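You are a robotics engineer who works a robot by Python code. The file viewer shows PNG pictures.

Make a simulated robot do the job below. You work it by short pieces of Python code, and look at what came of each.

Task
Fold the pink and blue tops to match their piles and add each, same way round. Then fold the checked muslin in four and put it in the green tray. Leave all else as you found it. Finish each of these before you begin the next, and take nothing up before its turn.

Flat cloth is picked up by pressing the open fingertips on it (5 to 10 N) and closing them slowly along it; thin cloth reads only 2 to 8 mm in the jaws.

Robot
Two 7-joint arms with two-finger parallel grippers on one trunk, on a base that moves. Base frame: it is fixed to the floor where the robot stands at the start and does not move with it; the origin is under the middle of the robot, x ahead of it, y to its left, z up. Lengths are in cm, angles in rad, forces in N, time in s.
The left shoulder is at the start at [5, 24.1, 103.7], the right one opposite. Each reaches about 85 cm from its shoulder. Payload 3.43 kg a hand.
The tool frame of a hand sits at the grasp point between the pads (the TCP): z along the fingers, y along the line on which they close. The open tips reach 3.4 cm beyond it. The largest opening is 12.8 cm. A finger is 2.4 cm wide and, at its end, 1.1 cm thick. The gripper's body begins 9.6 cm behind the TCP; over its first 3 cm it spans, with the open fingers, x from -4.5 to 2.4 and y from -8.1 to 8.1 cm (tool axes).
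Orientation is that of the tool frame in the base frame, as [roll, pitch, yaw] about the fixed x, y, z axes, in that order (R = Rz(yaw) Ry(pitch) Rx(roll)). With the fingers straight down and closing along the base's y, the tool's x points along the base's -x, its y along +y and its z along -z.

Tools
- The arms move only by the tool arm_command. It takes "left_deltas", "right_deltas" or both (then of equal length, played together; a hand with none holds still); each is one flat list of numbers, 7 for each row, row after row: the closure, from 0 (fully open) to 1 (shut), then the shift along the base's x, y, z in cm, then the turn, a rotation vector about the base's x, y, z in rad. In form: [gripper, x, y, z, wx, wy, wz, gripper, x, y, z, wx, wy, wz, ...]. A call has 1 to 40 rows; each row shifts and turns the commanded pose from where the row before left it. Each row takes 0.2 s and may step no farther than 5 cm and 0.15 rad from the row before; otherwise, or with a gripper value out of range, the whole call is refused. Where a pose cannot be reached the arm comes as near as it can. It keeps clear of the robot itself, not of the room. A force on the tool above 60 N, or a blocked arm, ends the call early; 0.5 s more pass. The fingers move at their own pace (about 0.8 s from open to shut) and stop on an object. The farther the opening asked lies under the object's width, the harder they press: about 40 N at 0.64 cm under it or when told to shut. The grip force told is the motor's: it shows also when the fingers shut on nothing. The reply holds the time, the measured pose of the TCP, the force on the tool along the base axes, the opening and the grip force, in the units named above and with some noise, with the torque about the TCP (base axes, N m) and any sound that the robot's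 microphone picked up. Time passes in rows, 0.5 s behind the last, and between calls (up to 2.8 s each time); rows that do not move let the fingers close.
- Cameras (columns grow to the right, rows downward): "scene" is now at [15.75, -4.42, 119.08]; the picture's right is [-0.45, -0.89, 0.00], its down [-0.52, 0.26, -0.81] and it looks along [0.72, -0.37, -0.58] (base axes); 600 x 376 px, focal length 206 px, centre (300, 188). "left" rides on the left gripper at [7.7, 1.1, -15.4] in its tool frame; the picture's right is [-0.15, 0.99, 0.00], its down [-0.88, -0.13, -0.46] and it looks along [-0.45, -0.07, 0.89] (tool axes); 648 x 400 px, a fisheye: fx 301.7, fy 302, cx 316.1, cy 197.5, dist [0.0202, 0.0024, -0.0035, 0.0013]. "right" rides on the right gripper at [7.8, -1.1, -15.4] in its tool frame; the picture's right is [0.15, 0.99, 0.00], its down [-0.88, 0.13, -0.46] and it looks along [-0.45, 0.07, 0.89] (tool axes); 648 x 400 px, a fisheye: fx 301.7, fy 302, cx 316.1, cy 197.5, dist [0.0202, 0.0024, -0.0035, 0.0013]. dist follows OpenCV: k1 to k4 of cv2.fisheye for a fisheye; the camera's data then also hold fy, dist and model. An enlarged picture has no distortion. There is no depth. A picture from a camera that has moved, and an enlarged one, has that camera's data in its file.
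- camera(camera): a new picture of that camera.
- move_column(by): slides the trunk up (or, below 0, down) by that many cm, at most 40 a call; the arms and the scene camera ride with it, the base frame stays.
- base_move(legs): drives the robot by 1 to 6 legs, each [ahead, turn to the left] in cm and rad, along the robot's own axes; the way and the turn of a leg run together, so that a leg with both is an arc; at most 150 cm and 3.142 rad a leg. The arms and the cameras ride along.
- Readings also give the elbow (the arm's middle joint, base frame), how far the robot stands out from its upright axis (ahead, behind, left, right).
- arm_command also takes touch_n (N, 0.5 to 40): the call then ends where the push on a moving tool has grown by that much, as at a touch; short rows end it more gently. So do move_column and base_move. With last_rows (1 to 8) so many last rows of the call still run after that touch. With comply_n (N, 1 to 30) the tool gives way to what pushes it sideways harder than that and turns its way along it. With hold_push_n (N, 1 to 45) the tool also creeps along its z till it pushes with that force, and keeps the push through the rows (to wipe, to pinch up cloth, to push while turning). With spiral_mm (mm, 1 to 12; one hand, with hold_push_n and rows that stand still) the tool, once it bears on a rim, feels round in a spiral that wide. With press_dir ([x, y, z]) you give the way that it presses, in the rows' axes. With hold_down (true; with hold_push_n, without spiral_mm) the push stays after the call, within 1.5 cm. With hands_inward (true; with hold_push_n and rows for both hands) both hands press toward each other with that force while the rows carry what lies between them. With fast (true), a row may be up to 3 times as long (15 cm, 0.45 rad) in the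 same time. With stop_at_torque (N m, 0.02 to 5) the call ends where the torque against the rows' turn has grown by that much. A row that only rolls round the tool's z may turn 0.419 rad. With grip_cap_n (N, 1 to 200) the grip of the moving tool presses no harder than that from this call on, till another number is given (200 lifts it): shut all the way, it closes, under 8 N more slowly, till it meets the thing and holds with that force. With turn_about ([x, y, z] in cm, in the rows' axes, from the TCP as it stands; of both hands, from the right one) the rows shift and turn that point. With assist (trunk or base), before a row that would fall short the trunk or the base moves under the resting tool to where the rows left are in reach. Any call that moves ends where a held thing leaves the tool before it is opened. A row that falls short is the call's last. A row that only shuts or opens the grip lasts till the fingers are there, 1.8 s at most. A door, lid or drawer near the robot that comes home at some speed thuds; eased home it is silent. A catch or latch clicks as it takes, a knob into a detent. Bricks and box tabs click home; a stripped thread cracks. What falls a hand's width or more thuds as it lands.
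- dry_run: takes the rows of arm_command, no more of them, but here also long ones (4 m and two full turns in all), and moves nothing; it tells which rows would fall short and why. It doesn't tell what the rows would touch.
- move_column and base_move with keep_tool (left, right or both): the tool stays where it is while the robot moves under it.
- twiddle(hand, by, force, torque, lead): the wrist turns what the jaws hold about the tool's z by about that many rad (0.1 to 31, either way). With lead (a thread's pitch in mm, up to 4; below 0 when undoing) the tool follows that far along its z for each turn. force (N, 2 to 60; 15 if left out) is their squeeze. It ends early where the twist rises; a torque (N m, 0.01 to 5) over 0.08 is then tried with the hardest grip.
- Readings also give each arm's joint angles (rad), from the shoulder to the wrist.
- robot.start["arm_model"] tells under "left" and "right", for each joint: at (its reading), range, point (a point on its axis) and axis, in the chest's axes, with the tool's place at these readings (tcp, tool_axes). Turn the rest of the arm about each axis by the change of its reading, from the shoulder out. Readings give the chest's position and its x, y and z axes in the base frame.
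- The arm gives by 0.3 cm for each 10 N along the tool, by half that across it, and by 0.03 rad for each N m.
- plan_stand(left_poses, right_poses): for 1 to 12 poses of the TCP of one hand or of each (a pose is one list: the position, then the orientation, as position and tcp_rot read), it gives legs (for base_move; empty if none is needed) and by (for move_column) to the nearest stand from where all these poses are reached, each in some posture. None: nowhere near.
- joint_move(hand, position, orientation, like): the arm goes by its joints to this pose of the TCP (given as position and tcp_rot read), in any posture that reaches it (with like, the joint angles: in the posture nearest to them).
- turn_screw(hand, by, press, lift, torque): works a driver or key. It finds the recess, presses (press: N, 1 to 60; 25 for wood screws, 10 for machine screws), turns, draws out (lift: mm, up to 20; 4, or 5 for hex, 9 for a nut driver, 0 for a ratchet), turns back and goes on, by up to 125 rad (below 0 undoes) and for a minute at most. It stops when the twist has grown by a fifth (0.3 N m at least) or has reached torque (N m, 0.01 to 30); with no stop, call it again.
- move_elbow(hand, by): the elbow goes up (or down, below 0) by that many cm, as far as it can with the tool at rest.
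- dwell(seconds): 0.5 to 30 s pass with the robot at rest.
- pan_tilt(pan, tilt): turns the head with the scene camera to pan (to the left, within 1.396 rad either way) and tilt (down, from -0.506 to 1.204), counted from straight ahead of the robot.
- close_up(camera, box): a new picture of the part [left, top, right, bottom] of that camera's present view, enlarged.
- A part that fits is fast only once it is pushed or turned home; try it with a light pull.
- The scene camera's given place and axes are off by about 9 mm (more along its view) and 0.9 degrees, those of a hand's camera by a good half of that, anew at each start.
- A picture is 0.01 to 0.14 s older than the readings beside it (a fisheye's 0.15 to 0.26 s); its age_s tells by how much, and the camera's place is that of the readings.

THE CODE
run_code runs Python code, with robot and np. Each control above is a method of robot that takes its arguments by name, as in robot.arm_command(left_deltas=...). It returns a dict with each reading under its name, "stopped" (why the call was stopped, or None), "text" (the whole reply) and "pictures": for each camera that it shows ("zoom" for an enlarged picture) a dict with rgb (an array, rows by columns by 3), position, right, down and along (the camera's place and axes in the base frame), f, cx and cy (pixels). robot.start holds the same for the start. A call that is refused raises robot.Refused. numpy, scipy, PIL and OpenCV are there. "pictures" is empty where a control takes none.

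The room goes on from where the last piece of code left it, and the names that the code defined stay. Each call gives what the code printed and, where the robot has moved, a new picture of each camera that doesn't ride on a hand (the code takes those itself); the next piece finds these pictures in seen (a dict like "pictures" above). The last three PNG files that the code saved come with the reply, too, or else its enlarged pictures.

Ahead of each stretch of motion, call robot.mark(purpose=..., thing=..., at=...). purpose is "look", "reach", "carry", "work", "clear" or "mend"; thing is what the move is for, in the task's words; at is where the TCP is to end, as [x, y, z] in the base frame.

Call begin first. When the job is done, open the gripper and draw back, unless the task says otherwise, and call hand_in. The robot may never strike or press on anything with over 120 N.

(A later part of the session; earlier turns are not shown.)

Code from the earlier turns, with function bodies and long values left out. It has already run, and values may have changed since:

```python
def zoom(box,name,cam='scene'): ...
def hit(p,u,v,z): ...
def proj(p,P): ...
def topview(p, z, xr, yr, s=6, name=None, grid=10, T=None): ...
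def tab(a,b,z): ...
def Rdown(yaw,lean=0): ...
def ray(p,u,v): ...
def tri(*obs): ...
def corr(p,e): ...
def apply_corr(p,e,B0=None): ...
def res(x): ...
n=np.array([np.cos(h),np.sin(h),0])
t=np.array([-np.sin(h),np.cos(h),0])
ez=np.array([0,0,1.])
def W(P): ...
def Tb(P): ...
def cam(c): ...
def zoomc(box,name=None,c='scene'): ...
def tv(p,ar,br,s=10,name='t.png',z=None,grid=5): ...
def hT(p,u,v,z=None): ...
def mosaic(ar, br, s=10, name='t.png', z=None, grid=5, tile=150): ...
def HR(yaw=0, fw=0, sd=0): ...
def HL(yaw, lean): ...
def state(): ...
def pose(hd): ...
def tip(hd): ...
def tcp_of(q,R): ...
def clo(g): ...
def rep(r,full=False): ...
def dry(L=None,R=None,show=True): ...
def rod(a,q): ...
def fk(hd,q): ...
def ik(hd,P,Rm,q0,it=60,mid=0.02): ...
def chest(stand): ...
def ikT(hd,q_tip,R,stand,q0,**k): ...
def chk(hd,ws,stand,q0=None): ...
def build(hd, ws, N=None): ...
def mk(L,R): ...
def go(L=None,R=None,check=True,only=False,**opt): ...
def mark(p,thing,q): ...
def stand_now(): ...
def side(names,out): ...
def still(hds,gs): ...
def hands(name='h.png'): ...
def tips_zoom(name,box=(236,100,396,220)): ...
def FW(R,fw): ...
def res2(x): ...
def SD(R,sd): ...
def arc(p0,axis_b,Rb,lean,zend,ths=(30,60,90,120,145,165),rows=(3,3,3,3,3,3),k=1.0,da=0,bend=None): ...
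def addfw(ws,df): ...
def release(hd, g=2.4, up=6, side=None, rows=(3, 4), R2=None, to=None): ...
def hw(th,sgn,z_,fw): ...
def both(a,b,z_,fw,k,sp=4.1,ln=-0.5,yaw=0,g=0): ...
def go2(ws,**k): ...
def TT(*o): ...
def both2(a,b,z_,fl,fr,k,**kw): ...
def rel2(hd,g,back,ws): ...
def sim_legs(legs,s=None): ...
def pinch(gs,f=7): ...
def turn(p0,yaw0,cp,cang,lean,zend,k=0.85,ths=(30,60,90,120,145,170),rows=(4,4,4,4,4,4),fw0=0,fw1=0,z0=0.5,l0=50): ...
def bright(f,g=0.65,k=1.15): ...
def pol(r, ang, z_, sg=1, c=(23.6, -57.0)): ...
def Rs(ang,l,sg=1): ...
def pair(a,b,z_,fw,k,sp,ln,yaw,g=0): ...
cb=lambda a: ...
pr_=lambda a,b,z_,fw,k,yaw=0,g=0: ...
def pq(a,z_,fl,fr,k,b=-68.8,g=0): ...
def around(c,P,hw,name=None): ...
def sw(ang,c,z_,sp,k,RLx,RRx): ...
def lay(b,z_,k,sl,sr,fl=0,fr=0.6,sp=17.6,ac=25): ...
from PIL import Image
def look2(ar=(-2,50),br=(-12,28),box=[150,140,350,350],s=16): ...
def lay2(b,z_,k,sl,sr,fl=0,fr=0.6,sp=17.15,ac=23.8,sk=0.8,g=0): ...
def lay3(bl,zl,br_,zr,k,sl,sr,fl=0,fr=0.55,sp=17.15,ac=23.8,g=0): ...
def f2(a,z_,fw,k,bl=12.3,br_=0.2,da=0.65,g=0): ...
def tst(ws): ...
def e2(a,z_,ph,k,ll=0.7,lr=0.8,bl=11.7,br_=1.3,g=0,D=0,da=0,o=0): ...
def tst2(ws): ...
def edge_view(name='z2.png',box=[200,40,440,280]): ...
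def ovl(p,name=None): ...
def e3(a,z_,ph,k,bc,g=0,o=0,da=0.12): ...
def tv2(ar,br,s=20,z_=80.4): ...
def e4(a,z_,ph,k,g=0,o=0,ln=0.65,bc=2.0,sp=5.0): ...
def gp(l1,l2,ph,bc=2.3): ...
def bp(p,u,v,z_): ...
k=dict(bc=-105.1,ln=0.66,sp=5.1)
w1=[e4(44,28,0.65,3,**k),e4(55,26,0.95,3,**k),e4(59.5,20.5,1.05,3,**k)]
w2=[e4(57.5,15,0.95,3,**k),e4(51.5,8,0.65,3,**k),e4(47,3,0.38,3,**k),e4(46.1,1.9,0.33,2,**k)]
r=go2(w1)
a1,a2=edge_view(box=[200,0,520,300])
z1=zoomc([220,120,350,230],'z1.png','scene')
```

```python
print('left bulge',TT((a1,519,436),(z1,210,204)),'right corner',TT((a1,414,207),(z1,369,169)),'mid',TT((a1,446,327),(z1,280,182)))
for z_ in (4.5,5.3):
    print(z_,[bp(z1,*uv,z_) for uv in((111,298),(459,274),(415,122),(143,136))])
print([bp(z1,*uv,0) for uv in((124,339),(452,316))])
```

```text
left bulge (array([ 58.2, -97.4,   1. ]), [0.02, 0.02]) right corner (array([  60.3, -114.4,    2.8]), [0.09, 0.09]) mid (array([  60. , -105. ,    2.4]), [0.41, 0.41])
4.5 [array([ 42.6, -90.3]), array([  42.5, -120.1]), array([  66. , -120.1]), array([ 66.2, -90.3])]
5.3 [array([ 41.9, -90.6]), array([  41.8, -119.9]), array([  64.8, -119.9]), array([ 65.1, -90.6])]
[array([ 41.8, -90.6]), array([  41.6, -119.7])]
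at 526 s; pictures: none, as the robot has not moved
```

```python
k=dict(bc=-105.0,ln=0.66,sp=5.1)
w2=[e4(64,21,1.1,3,**k),e4(63.5,18.8,1.1,2,**k),e4(59.5,15.9,1.0,3,**k),e4(53,9,0.7,4,**k),e4(47.6,3.3,0.42,4,**k)]
go2(w2+[e4(46.1,1.9,0.33,2,**k)],only=True)
mark('carry','checked muslin',(47.6,-110.1,3.3))
r=go2(w2)
a1,a2=edge_view(box=[120,0,520,300])
z1=zoomc([220,140,350,230],'z1.png','scene')
tv2((36,72),(-124,-86),16,81.0)
```

```text
DRY: every row is in reach
t=529.3 stop=None
 l tip [  47.5 -100.     3.3] gap 0.33 grip 5 F [0.4, -2.0, 0.7]
 r tip [  47.6 -110.2    3.3] gap 0.36 grip 7 F [-1.2, 1.4, 0.0] 
  left joints allow a turn about the tool's z of: [1.745, -4.712] right joints allow a turn about the tool's z of: [4.712, -1.745]
at 529 s; pictures: scene, z2.png, z1.png, tv.png
```

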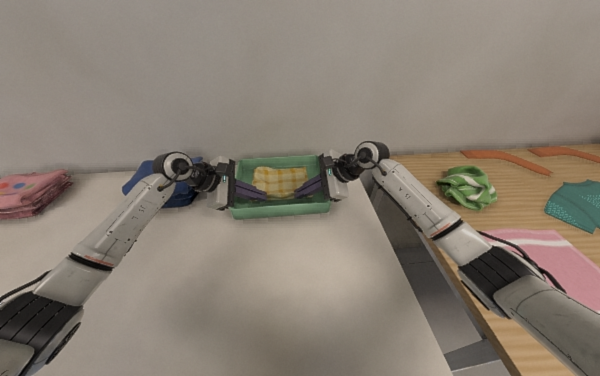

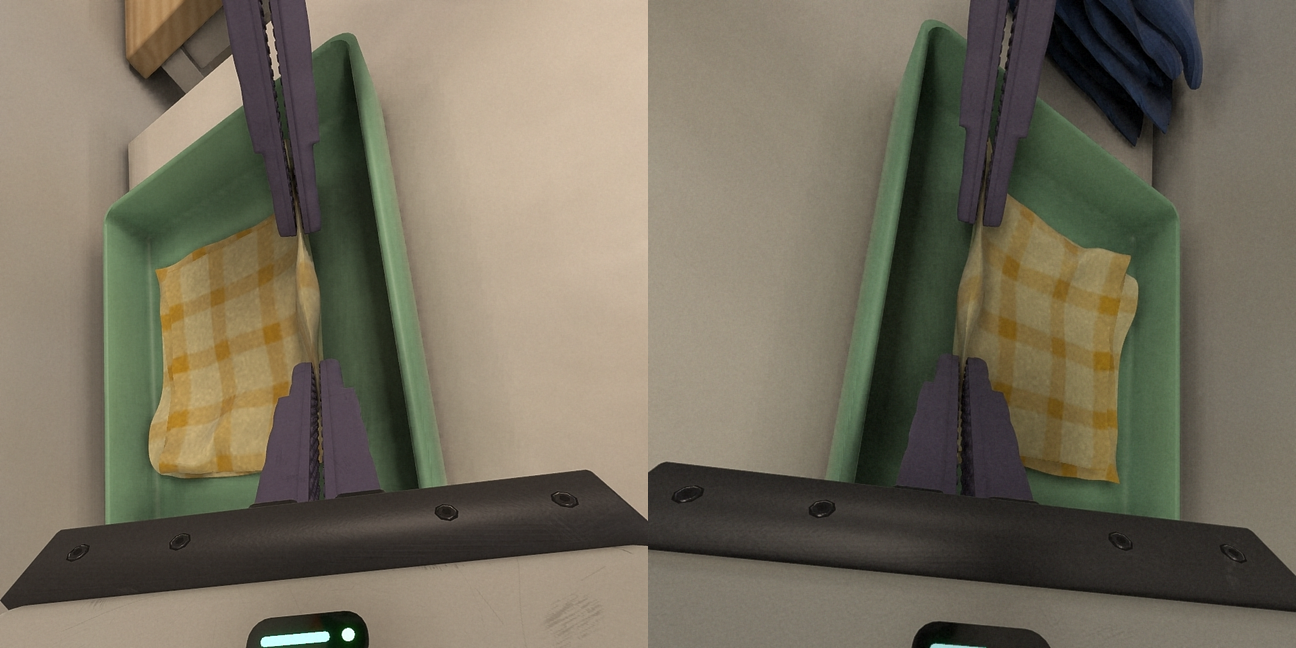

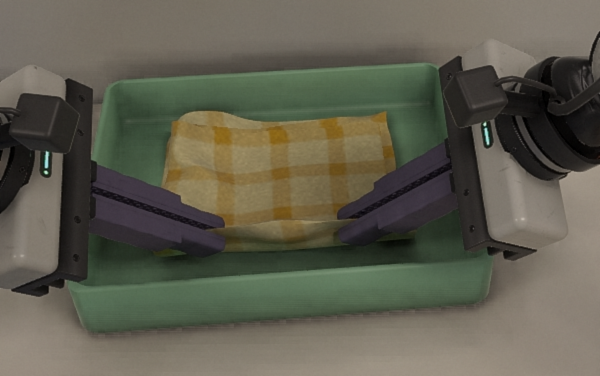

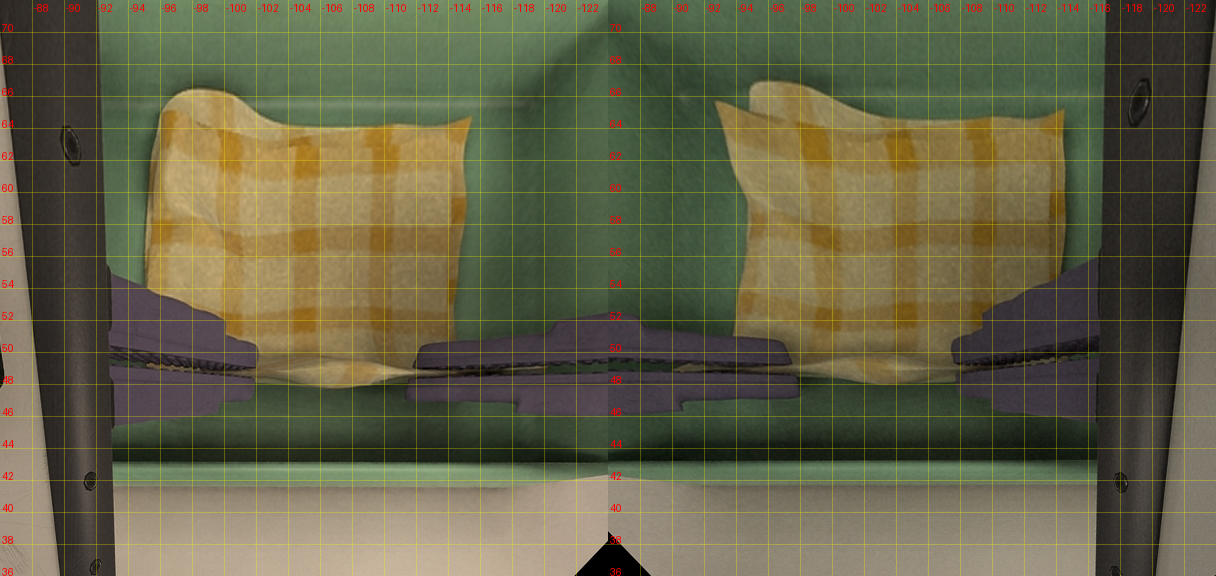

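```python
M=np.stack([n,t,ez])
w=e4(46.3,1.8,0.33,2,**k)
for ww in w:
    pts=np.array([np.array(ww[0])+M@ww[1].apply([x,y,z_]) for x in(-4.5,2.4) for y in np.linspace(-8.1,8.1,17) for z_ in(-13,-16)])
    print('lowest body point over the tray',pts[pts[:,0]>41.3][:,2].min().round(1))
mark('carry','checked muslin',(46.3,-110.1,1.8))
r=go2([e4(46.3,1.8,0.33,3,**k)])
ws=[e4(46.9,2.1,0.33,3,g=2.2,**k),e4(46.1,6.3,0.3,4,g=2.4,o=3.3,**k),e4(44,13,0.35,3,g=4,o=7,**k)]
mark('clear','checked muslin',(44,-117.1,13))
r=go2(ws)
a1,a2=edge_view(box=[120,0,520,300])
z1=zoomc([220,140,350,230],'z1.png','scene')
tv2((36,72),(-124,-86),16,81.0)
```

```text
lowest body point over the tray 8.2
lowest body point over the tray 8.2
t=531.2 stop=None
 l tip [ 46.4 -99.8   2. ] gap 0.43 grip 10 F [0.8, -1.0, 3.5]
 r tip [  46.5 -110.     2.5] gap 0.30 grip 40 F [0.6, -0.5, 6.7] 
  left joints allow a turn about the tool's z of: [1.745, -4.712] right joints allow a turn about the tool's z of: [4.712, -1.745]
t=533.9 stop=None
 l tip [ 44.  -92.8  12.8] gap 3.99 grip 0 F [0.0, 0.4, 0.4]
 r tip [  43.8 -117.3   12.3] gap 4.03 grip 0 F [-0.5, -1.7, -1.9] 
  left joints allow a turn about the tool's z of: [1.745, -4.538] right joints allow a turn about the tool's z of: [4.538, -1.745]
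at 534 s; pictures: scene, z2.png, z1.png, tv.png
```

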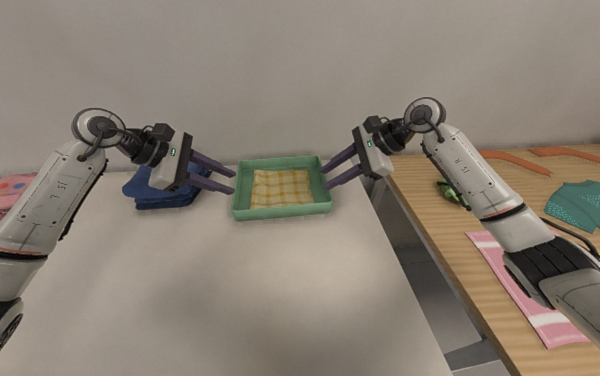

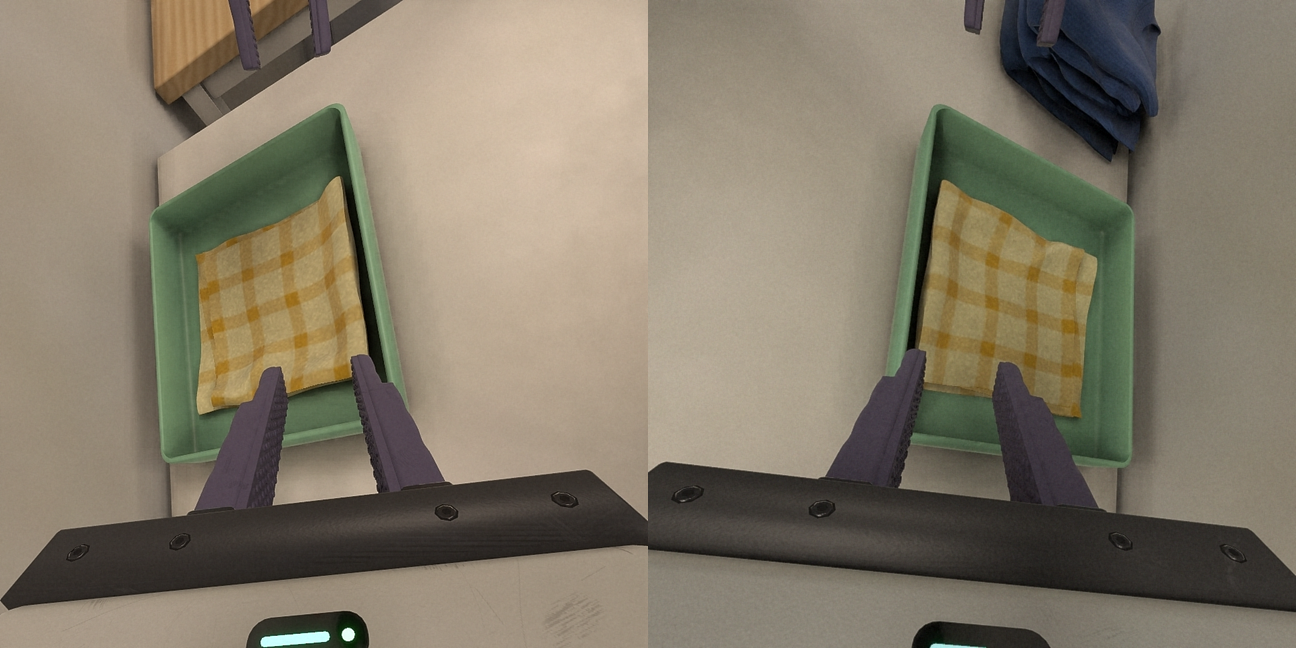

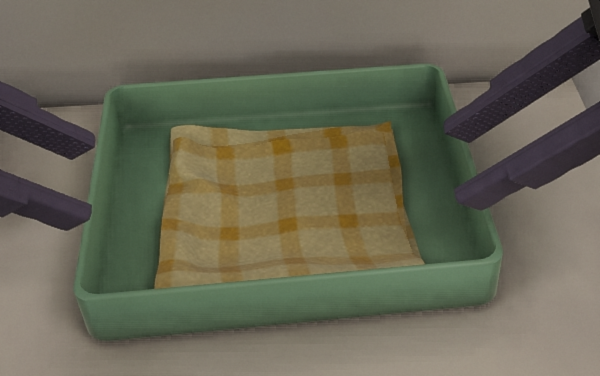

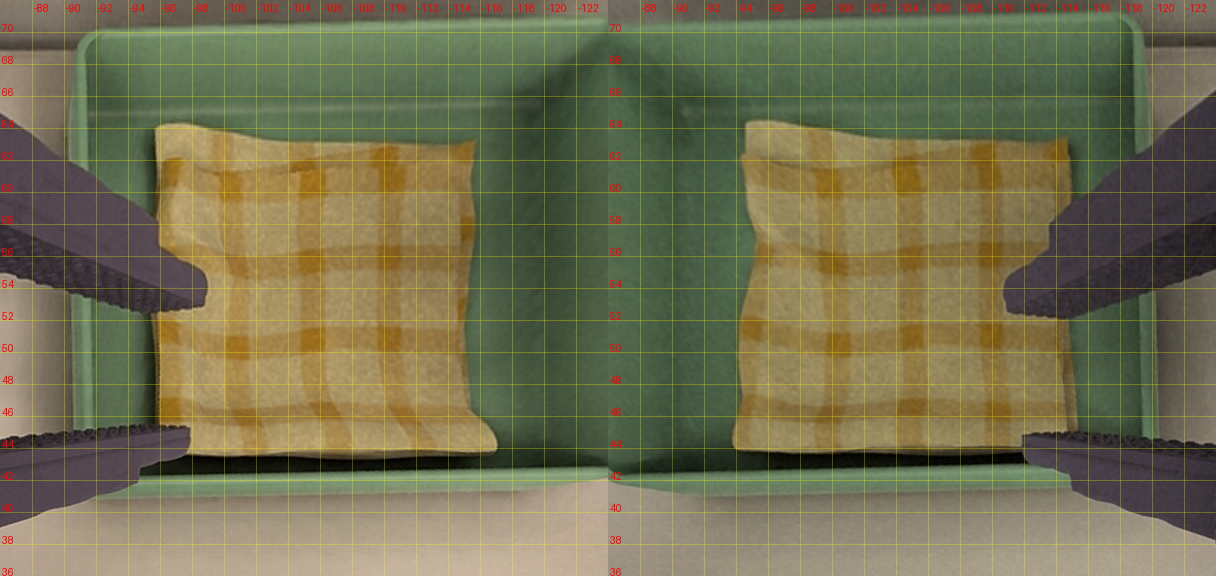

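```python
ws=[e4(36,21,0.3,3,g=7,o=10,**k),e4(27,25,0.2,3,g=9,o=13,**k)]
mark('clear','checked muslin',(27,-123.1,25))
r=go2(ws)
z1=zoomc([0,130,120,240],None,'scene'); z2=zoomc([105,130,225,240],None,'scene'); z3=zoomc([220,130,345,240],None,'scene')
Image.fromarray(np.vstack([np.hstack([z1['rgb'],z2['rgb']]),np.hstack([z3['rgb'],np.zeros_like(z3['rgb'])])])).save('z1.png')
cl,cr=hands('h1.png')
```

```text
t=535.5 stop=None
 l tip [ 27.  -86.9  25.1] gap 9.01 grip 0 F [-0.2, -0.3, -0.5]
 r tip [  27. -123.   25.] gap 8.98 grip 0 F [-1.1, -2.4, -1.3] 
  left joints allow a turn about the tool's z of: [2.269, -3.665] right joints allow a turn about the tool's z of: [3.84, -2.269]
at 535 s; pictures: scene, z1.png, h1.png
```

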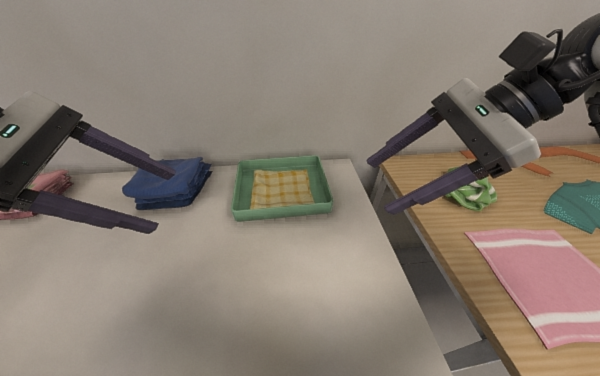

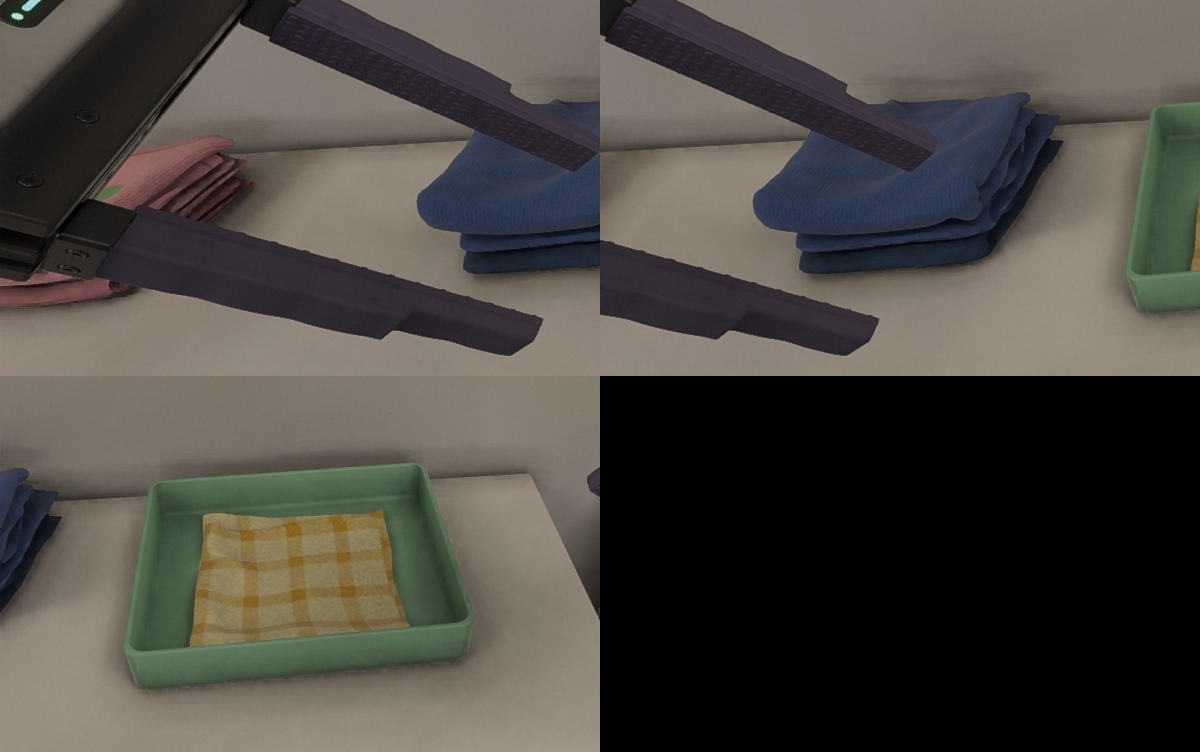

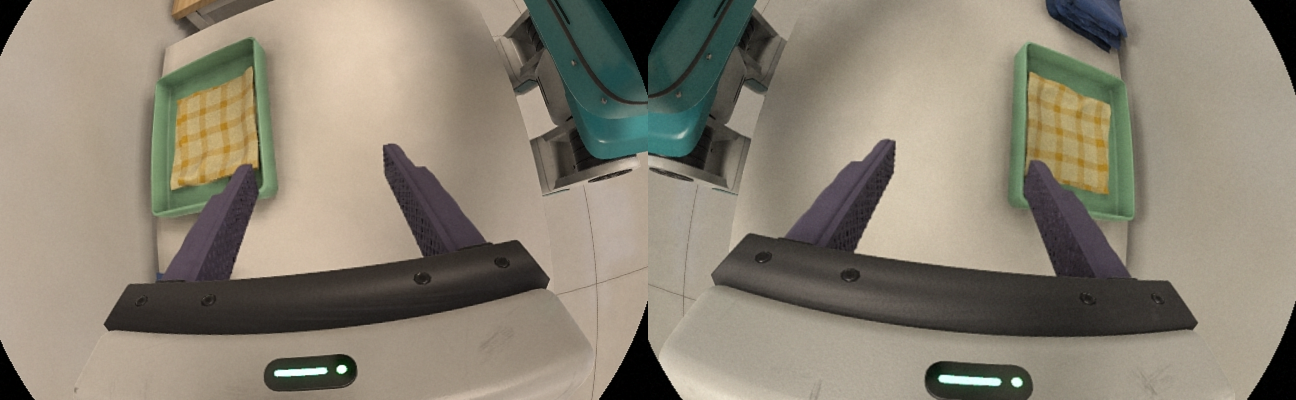

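Request:
hand_in()

```text
Handed in.
```

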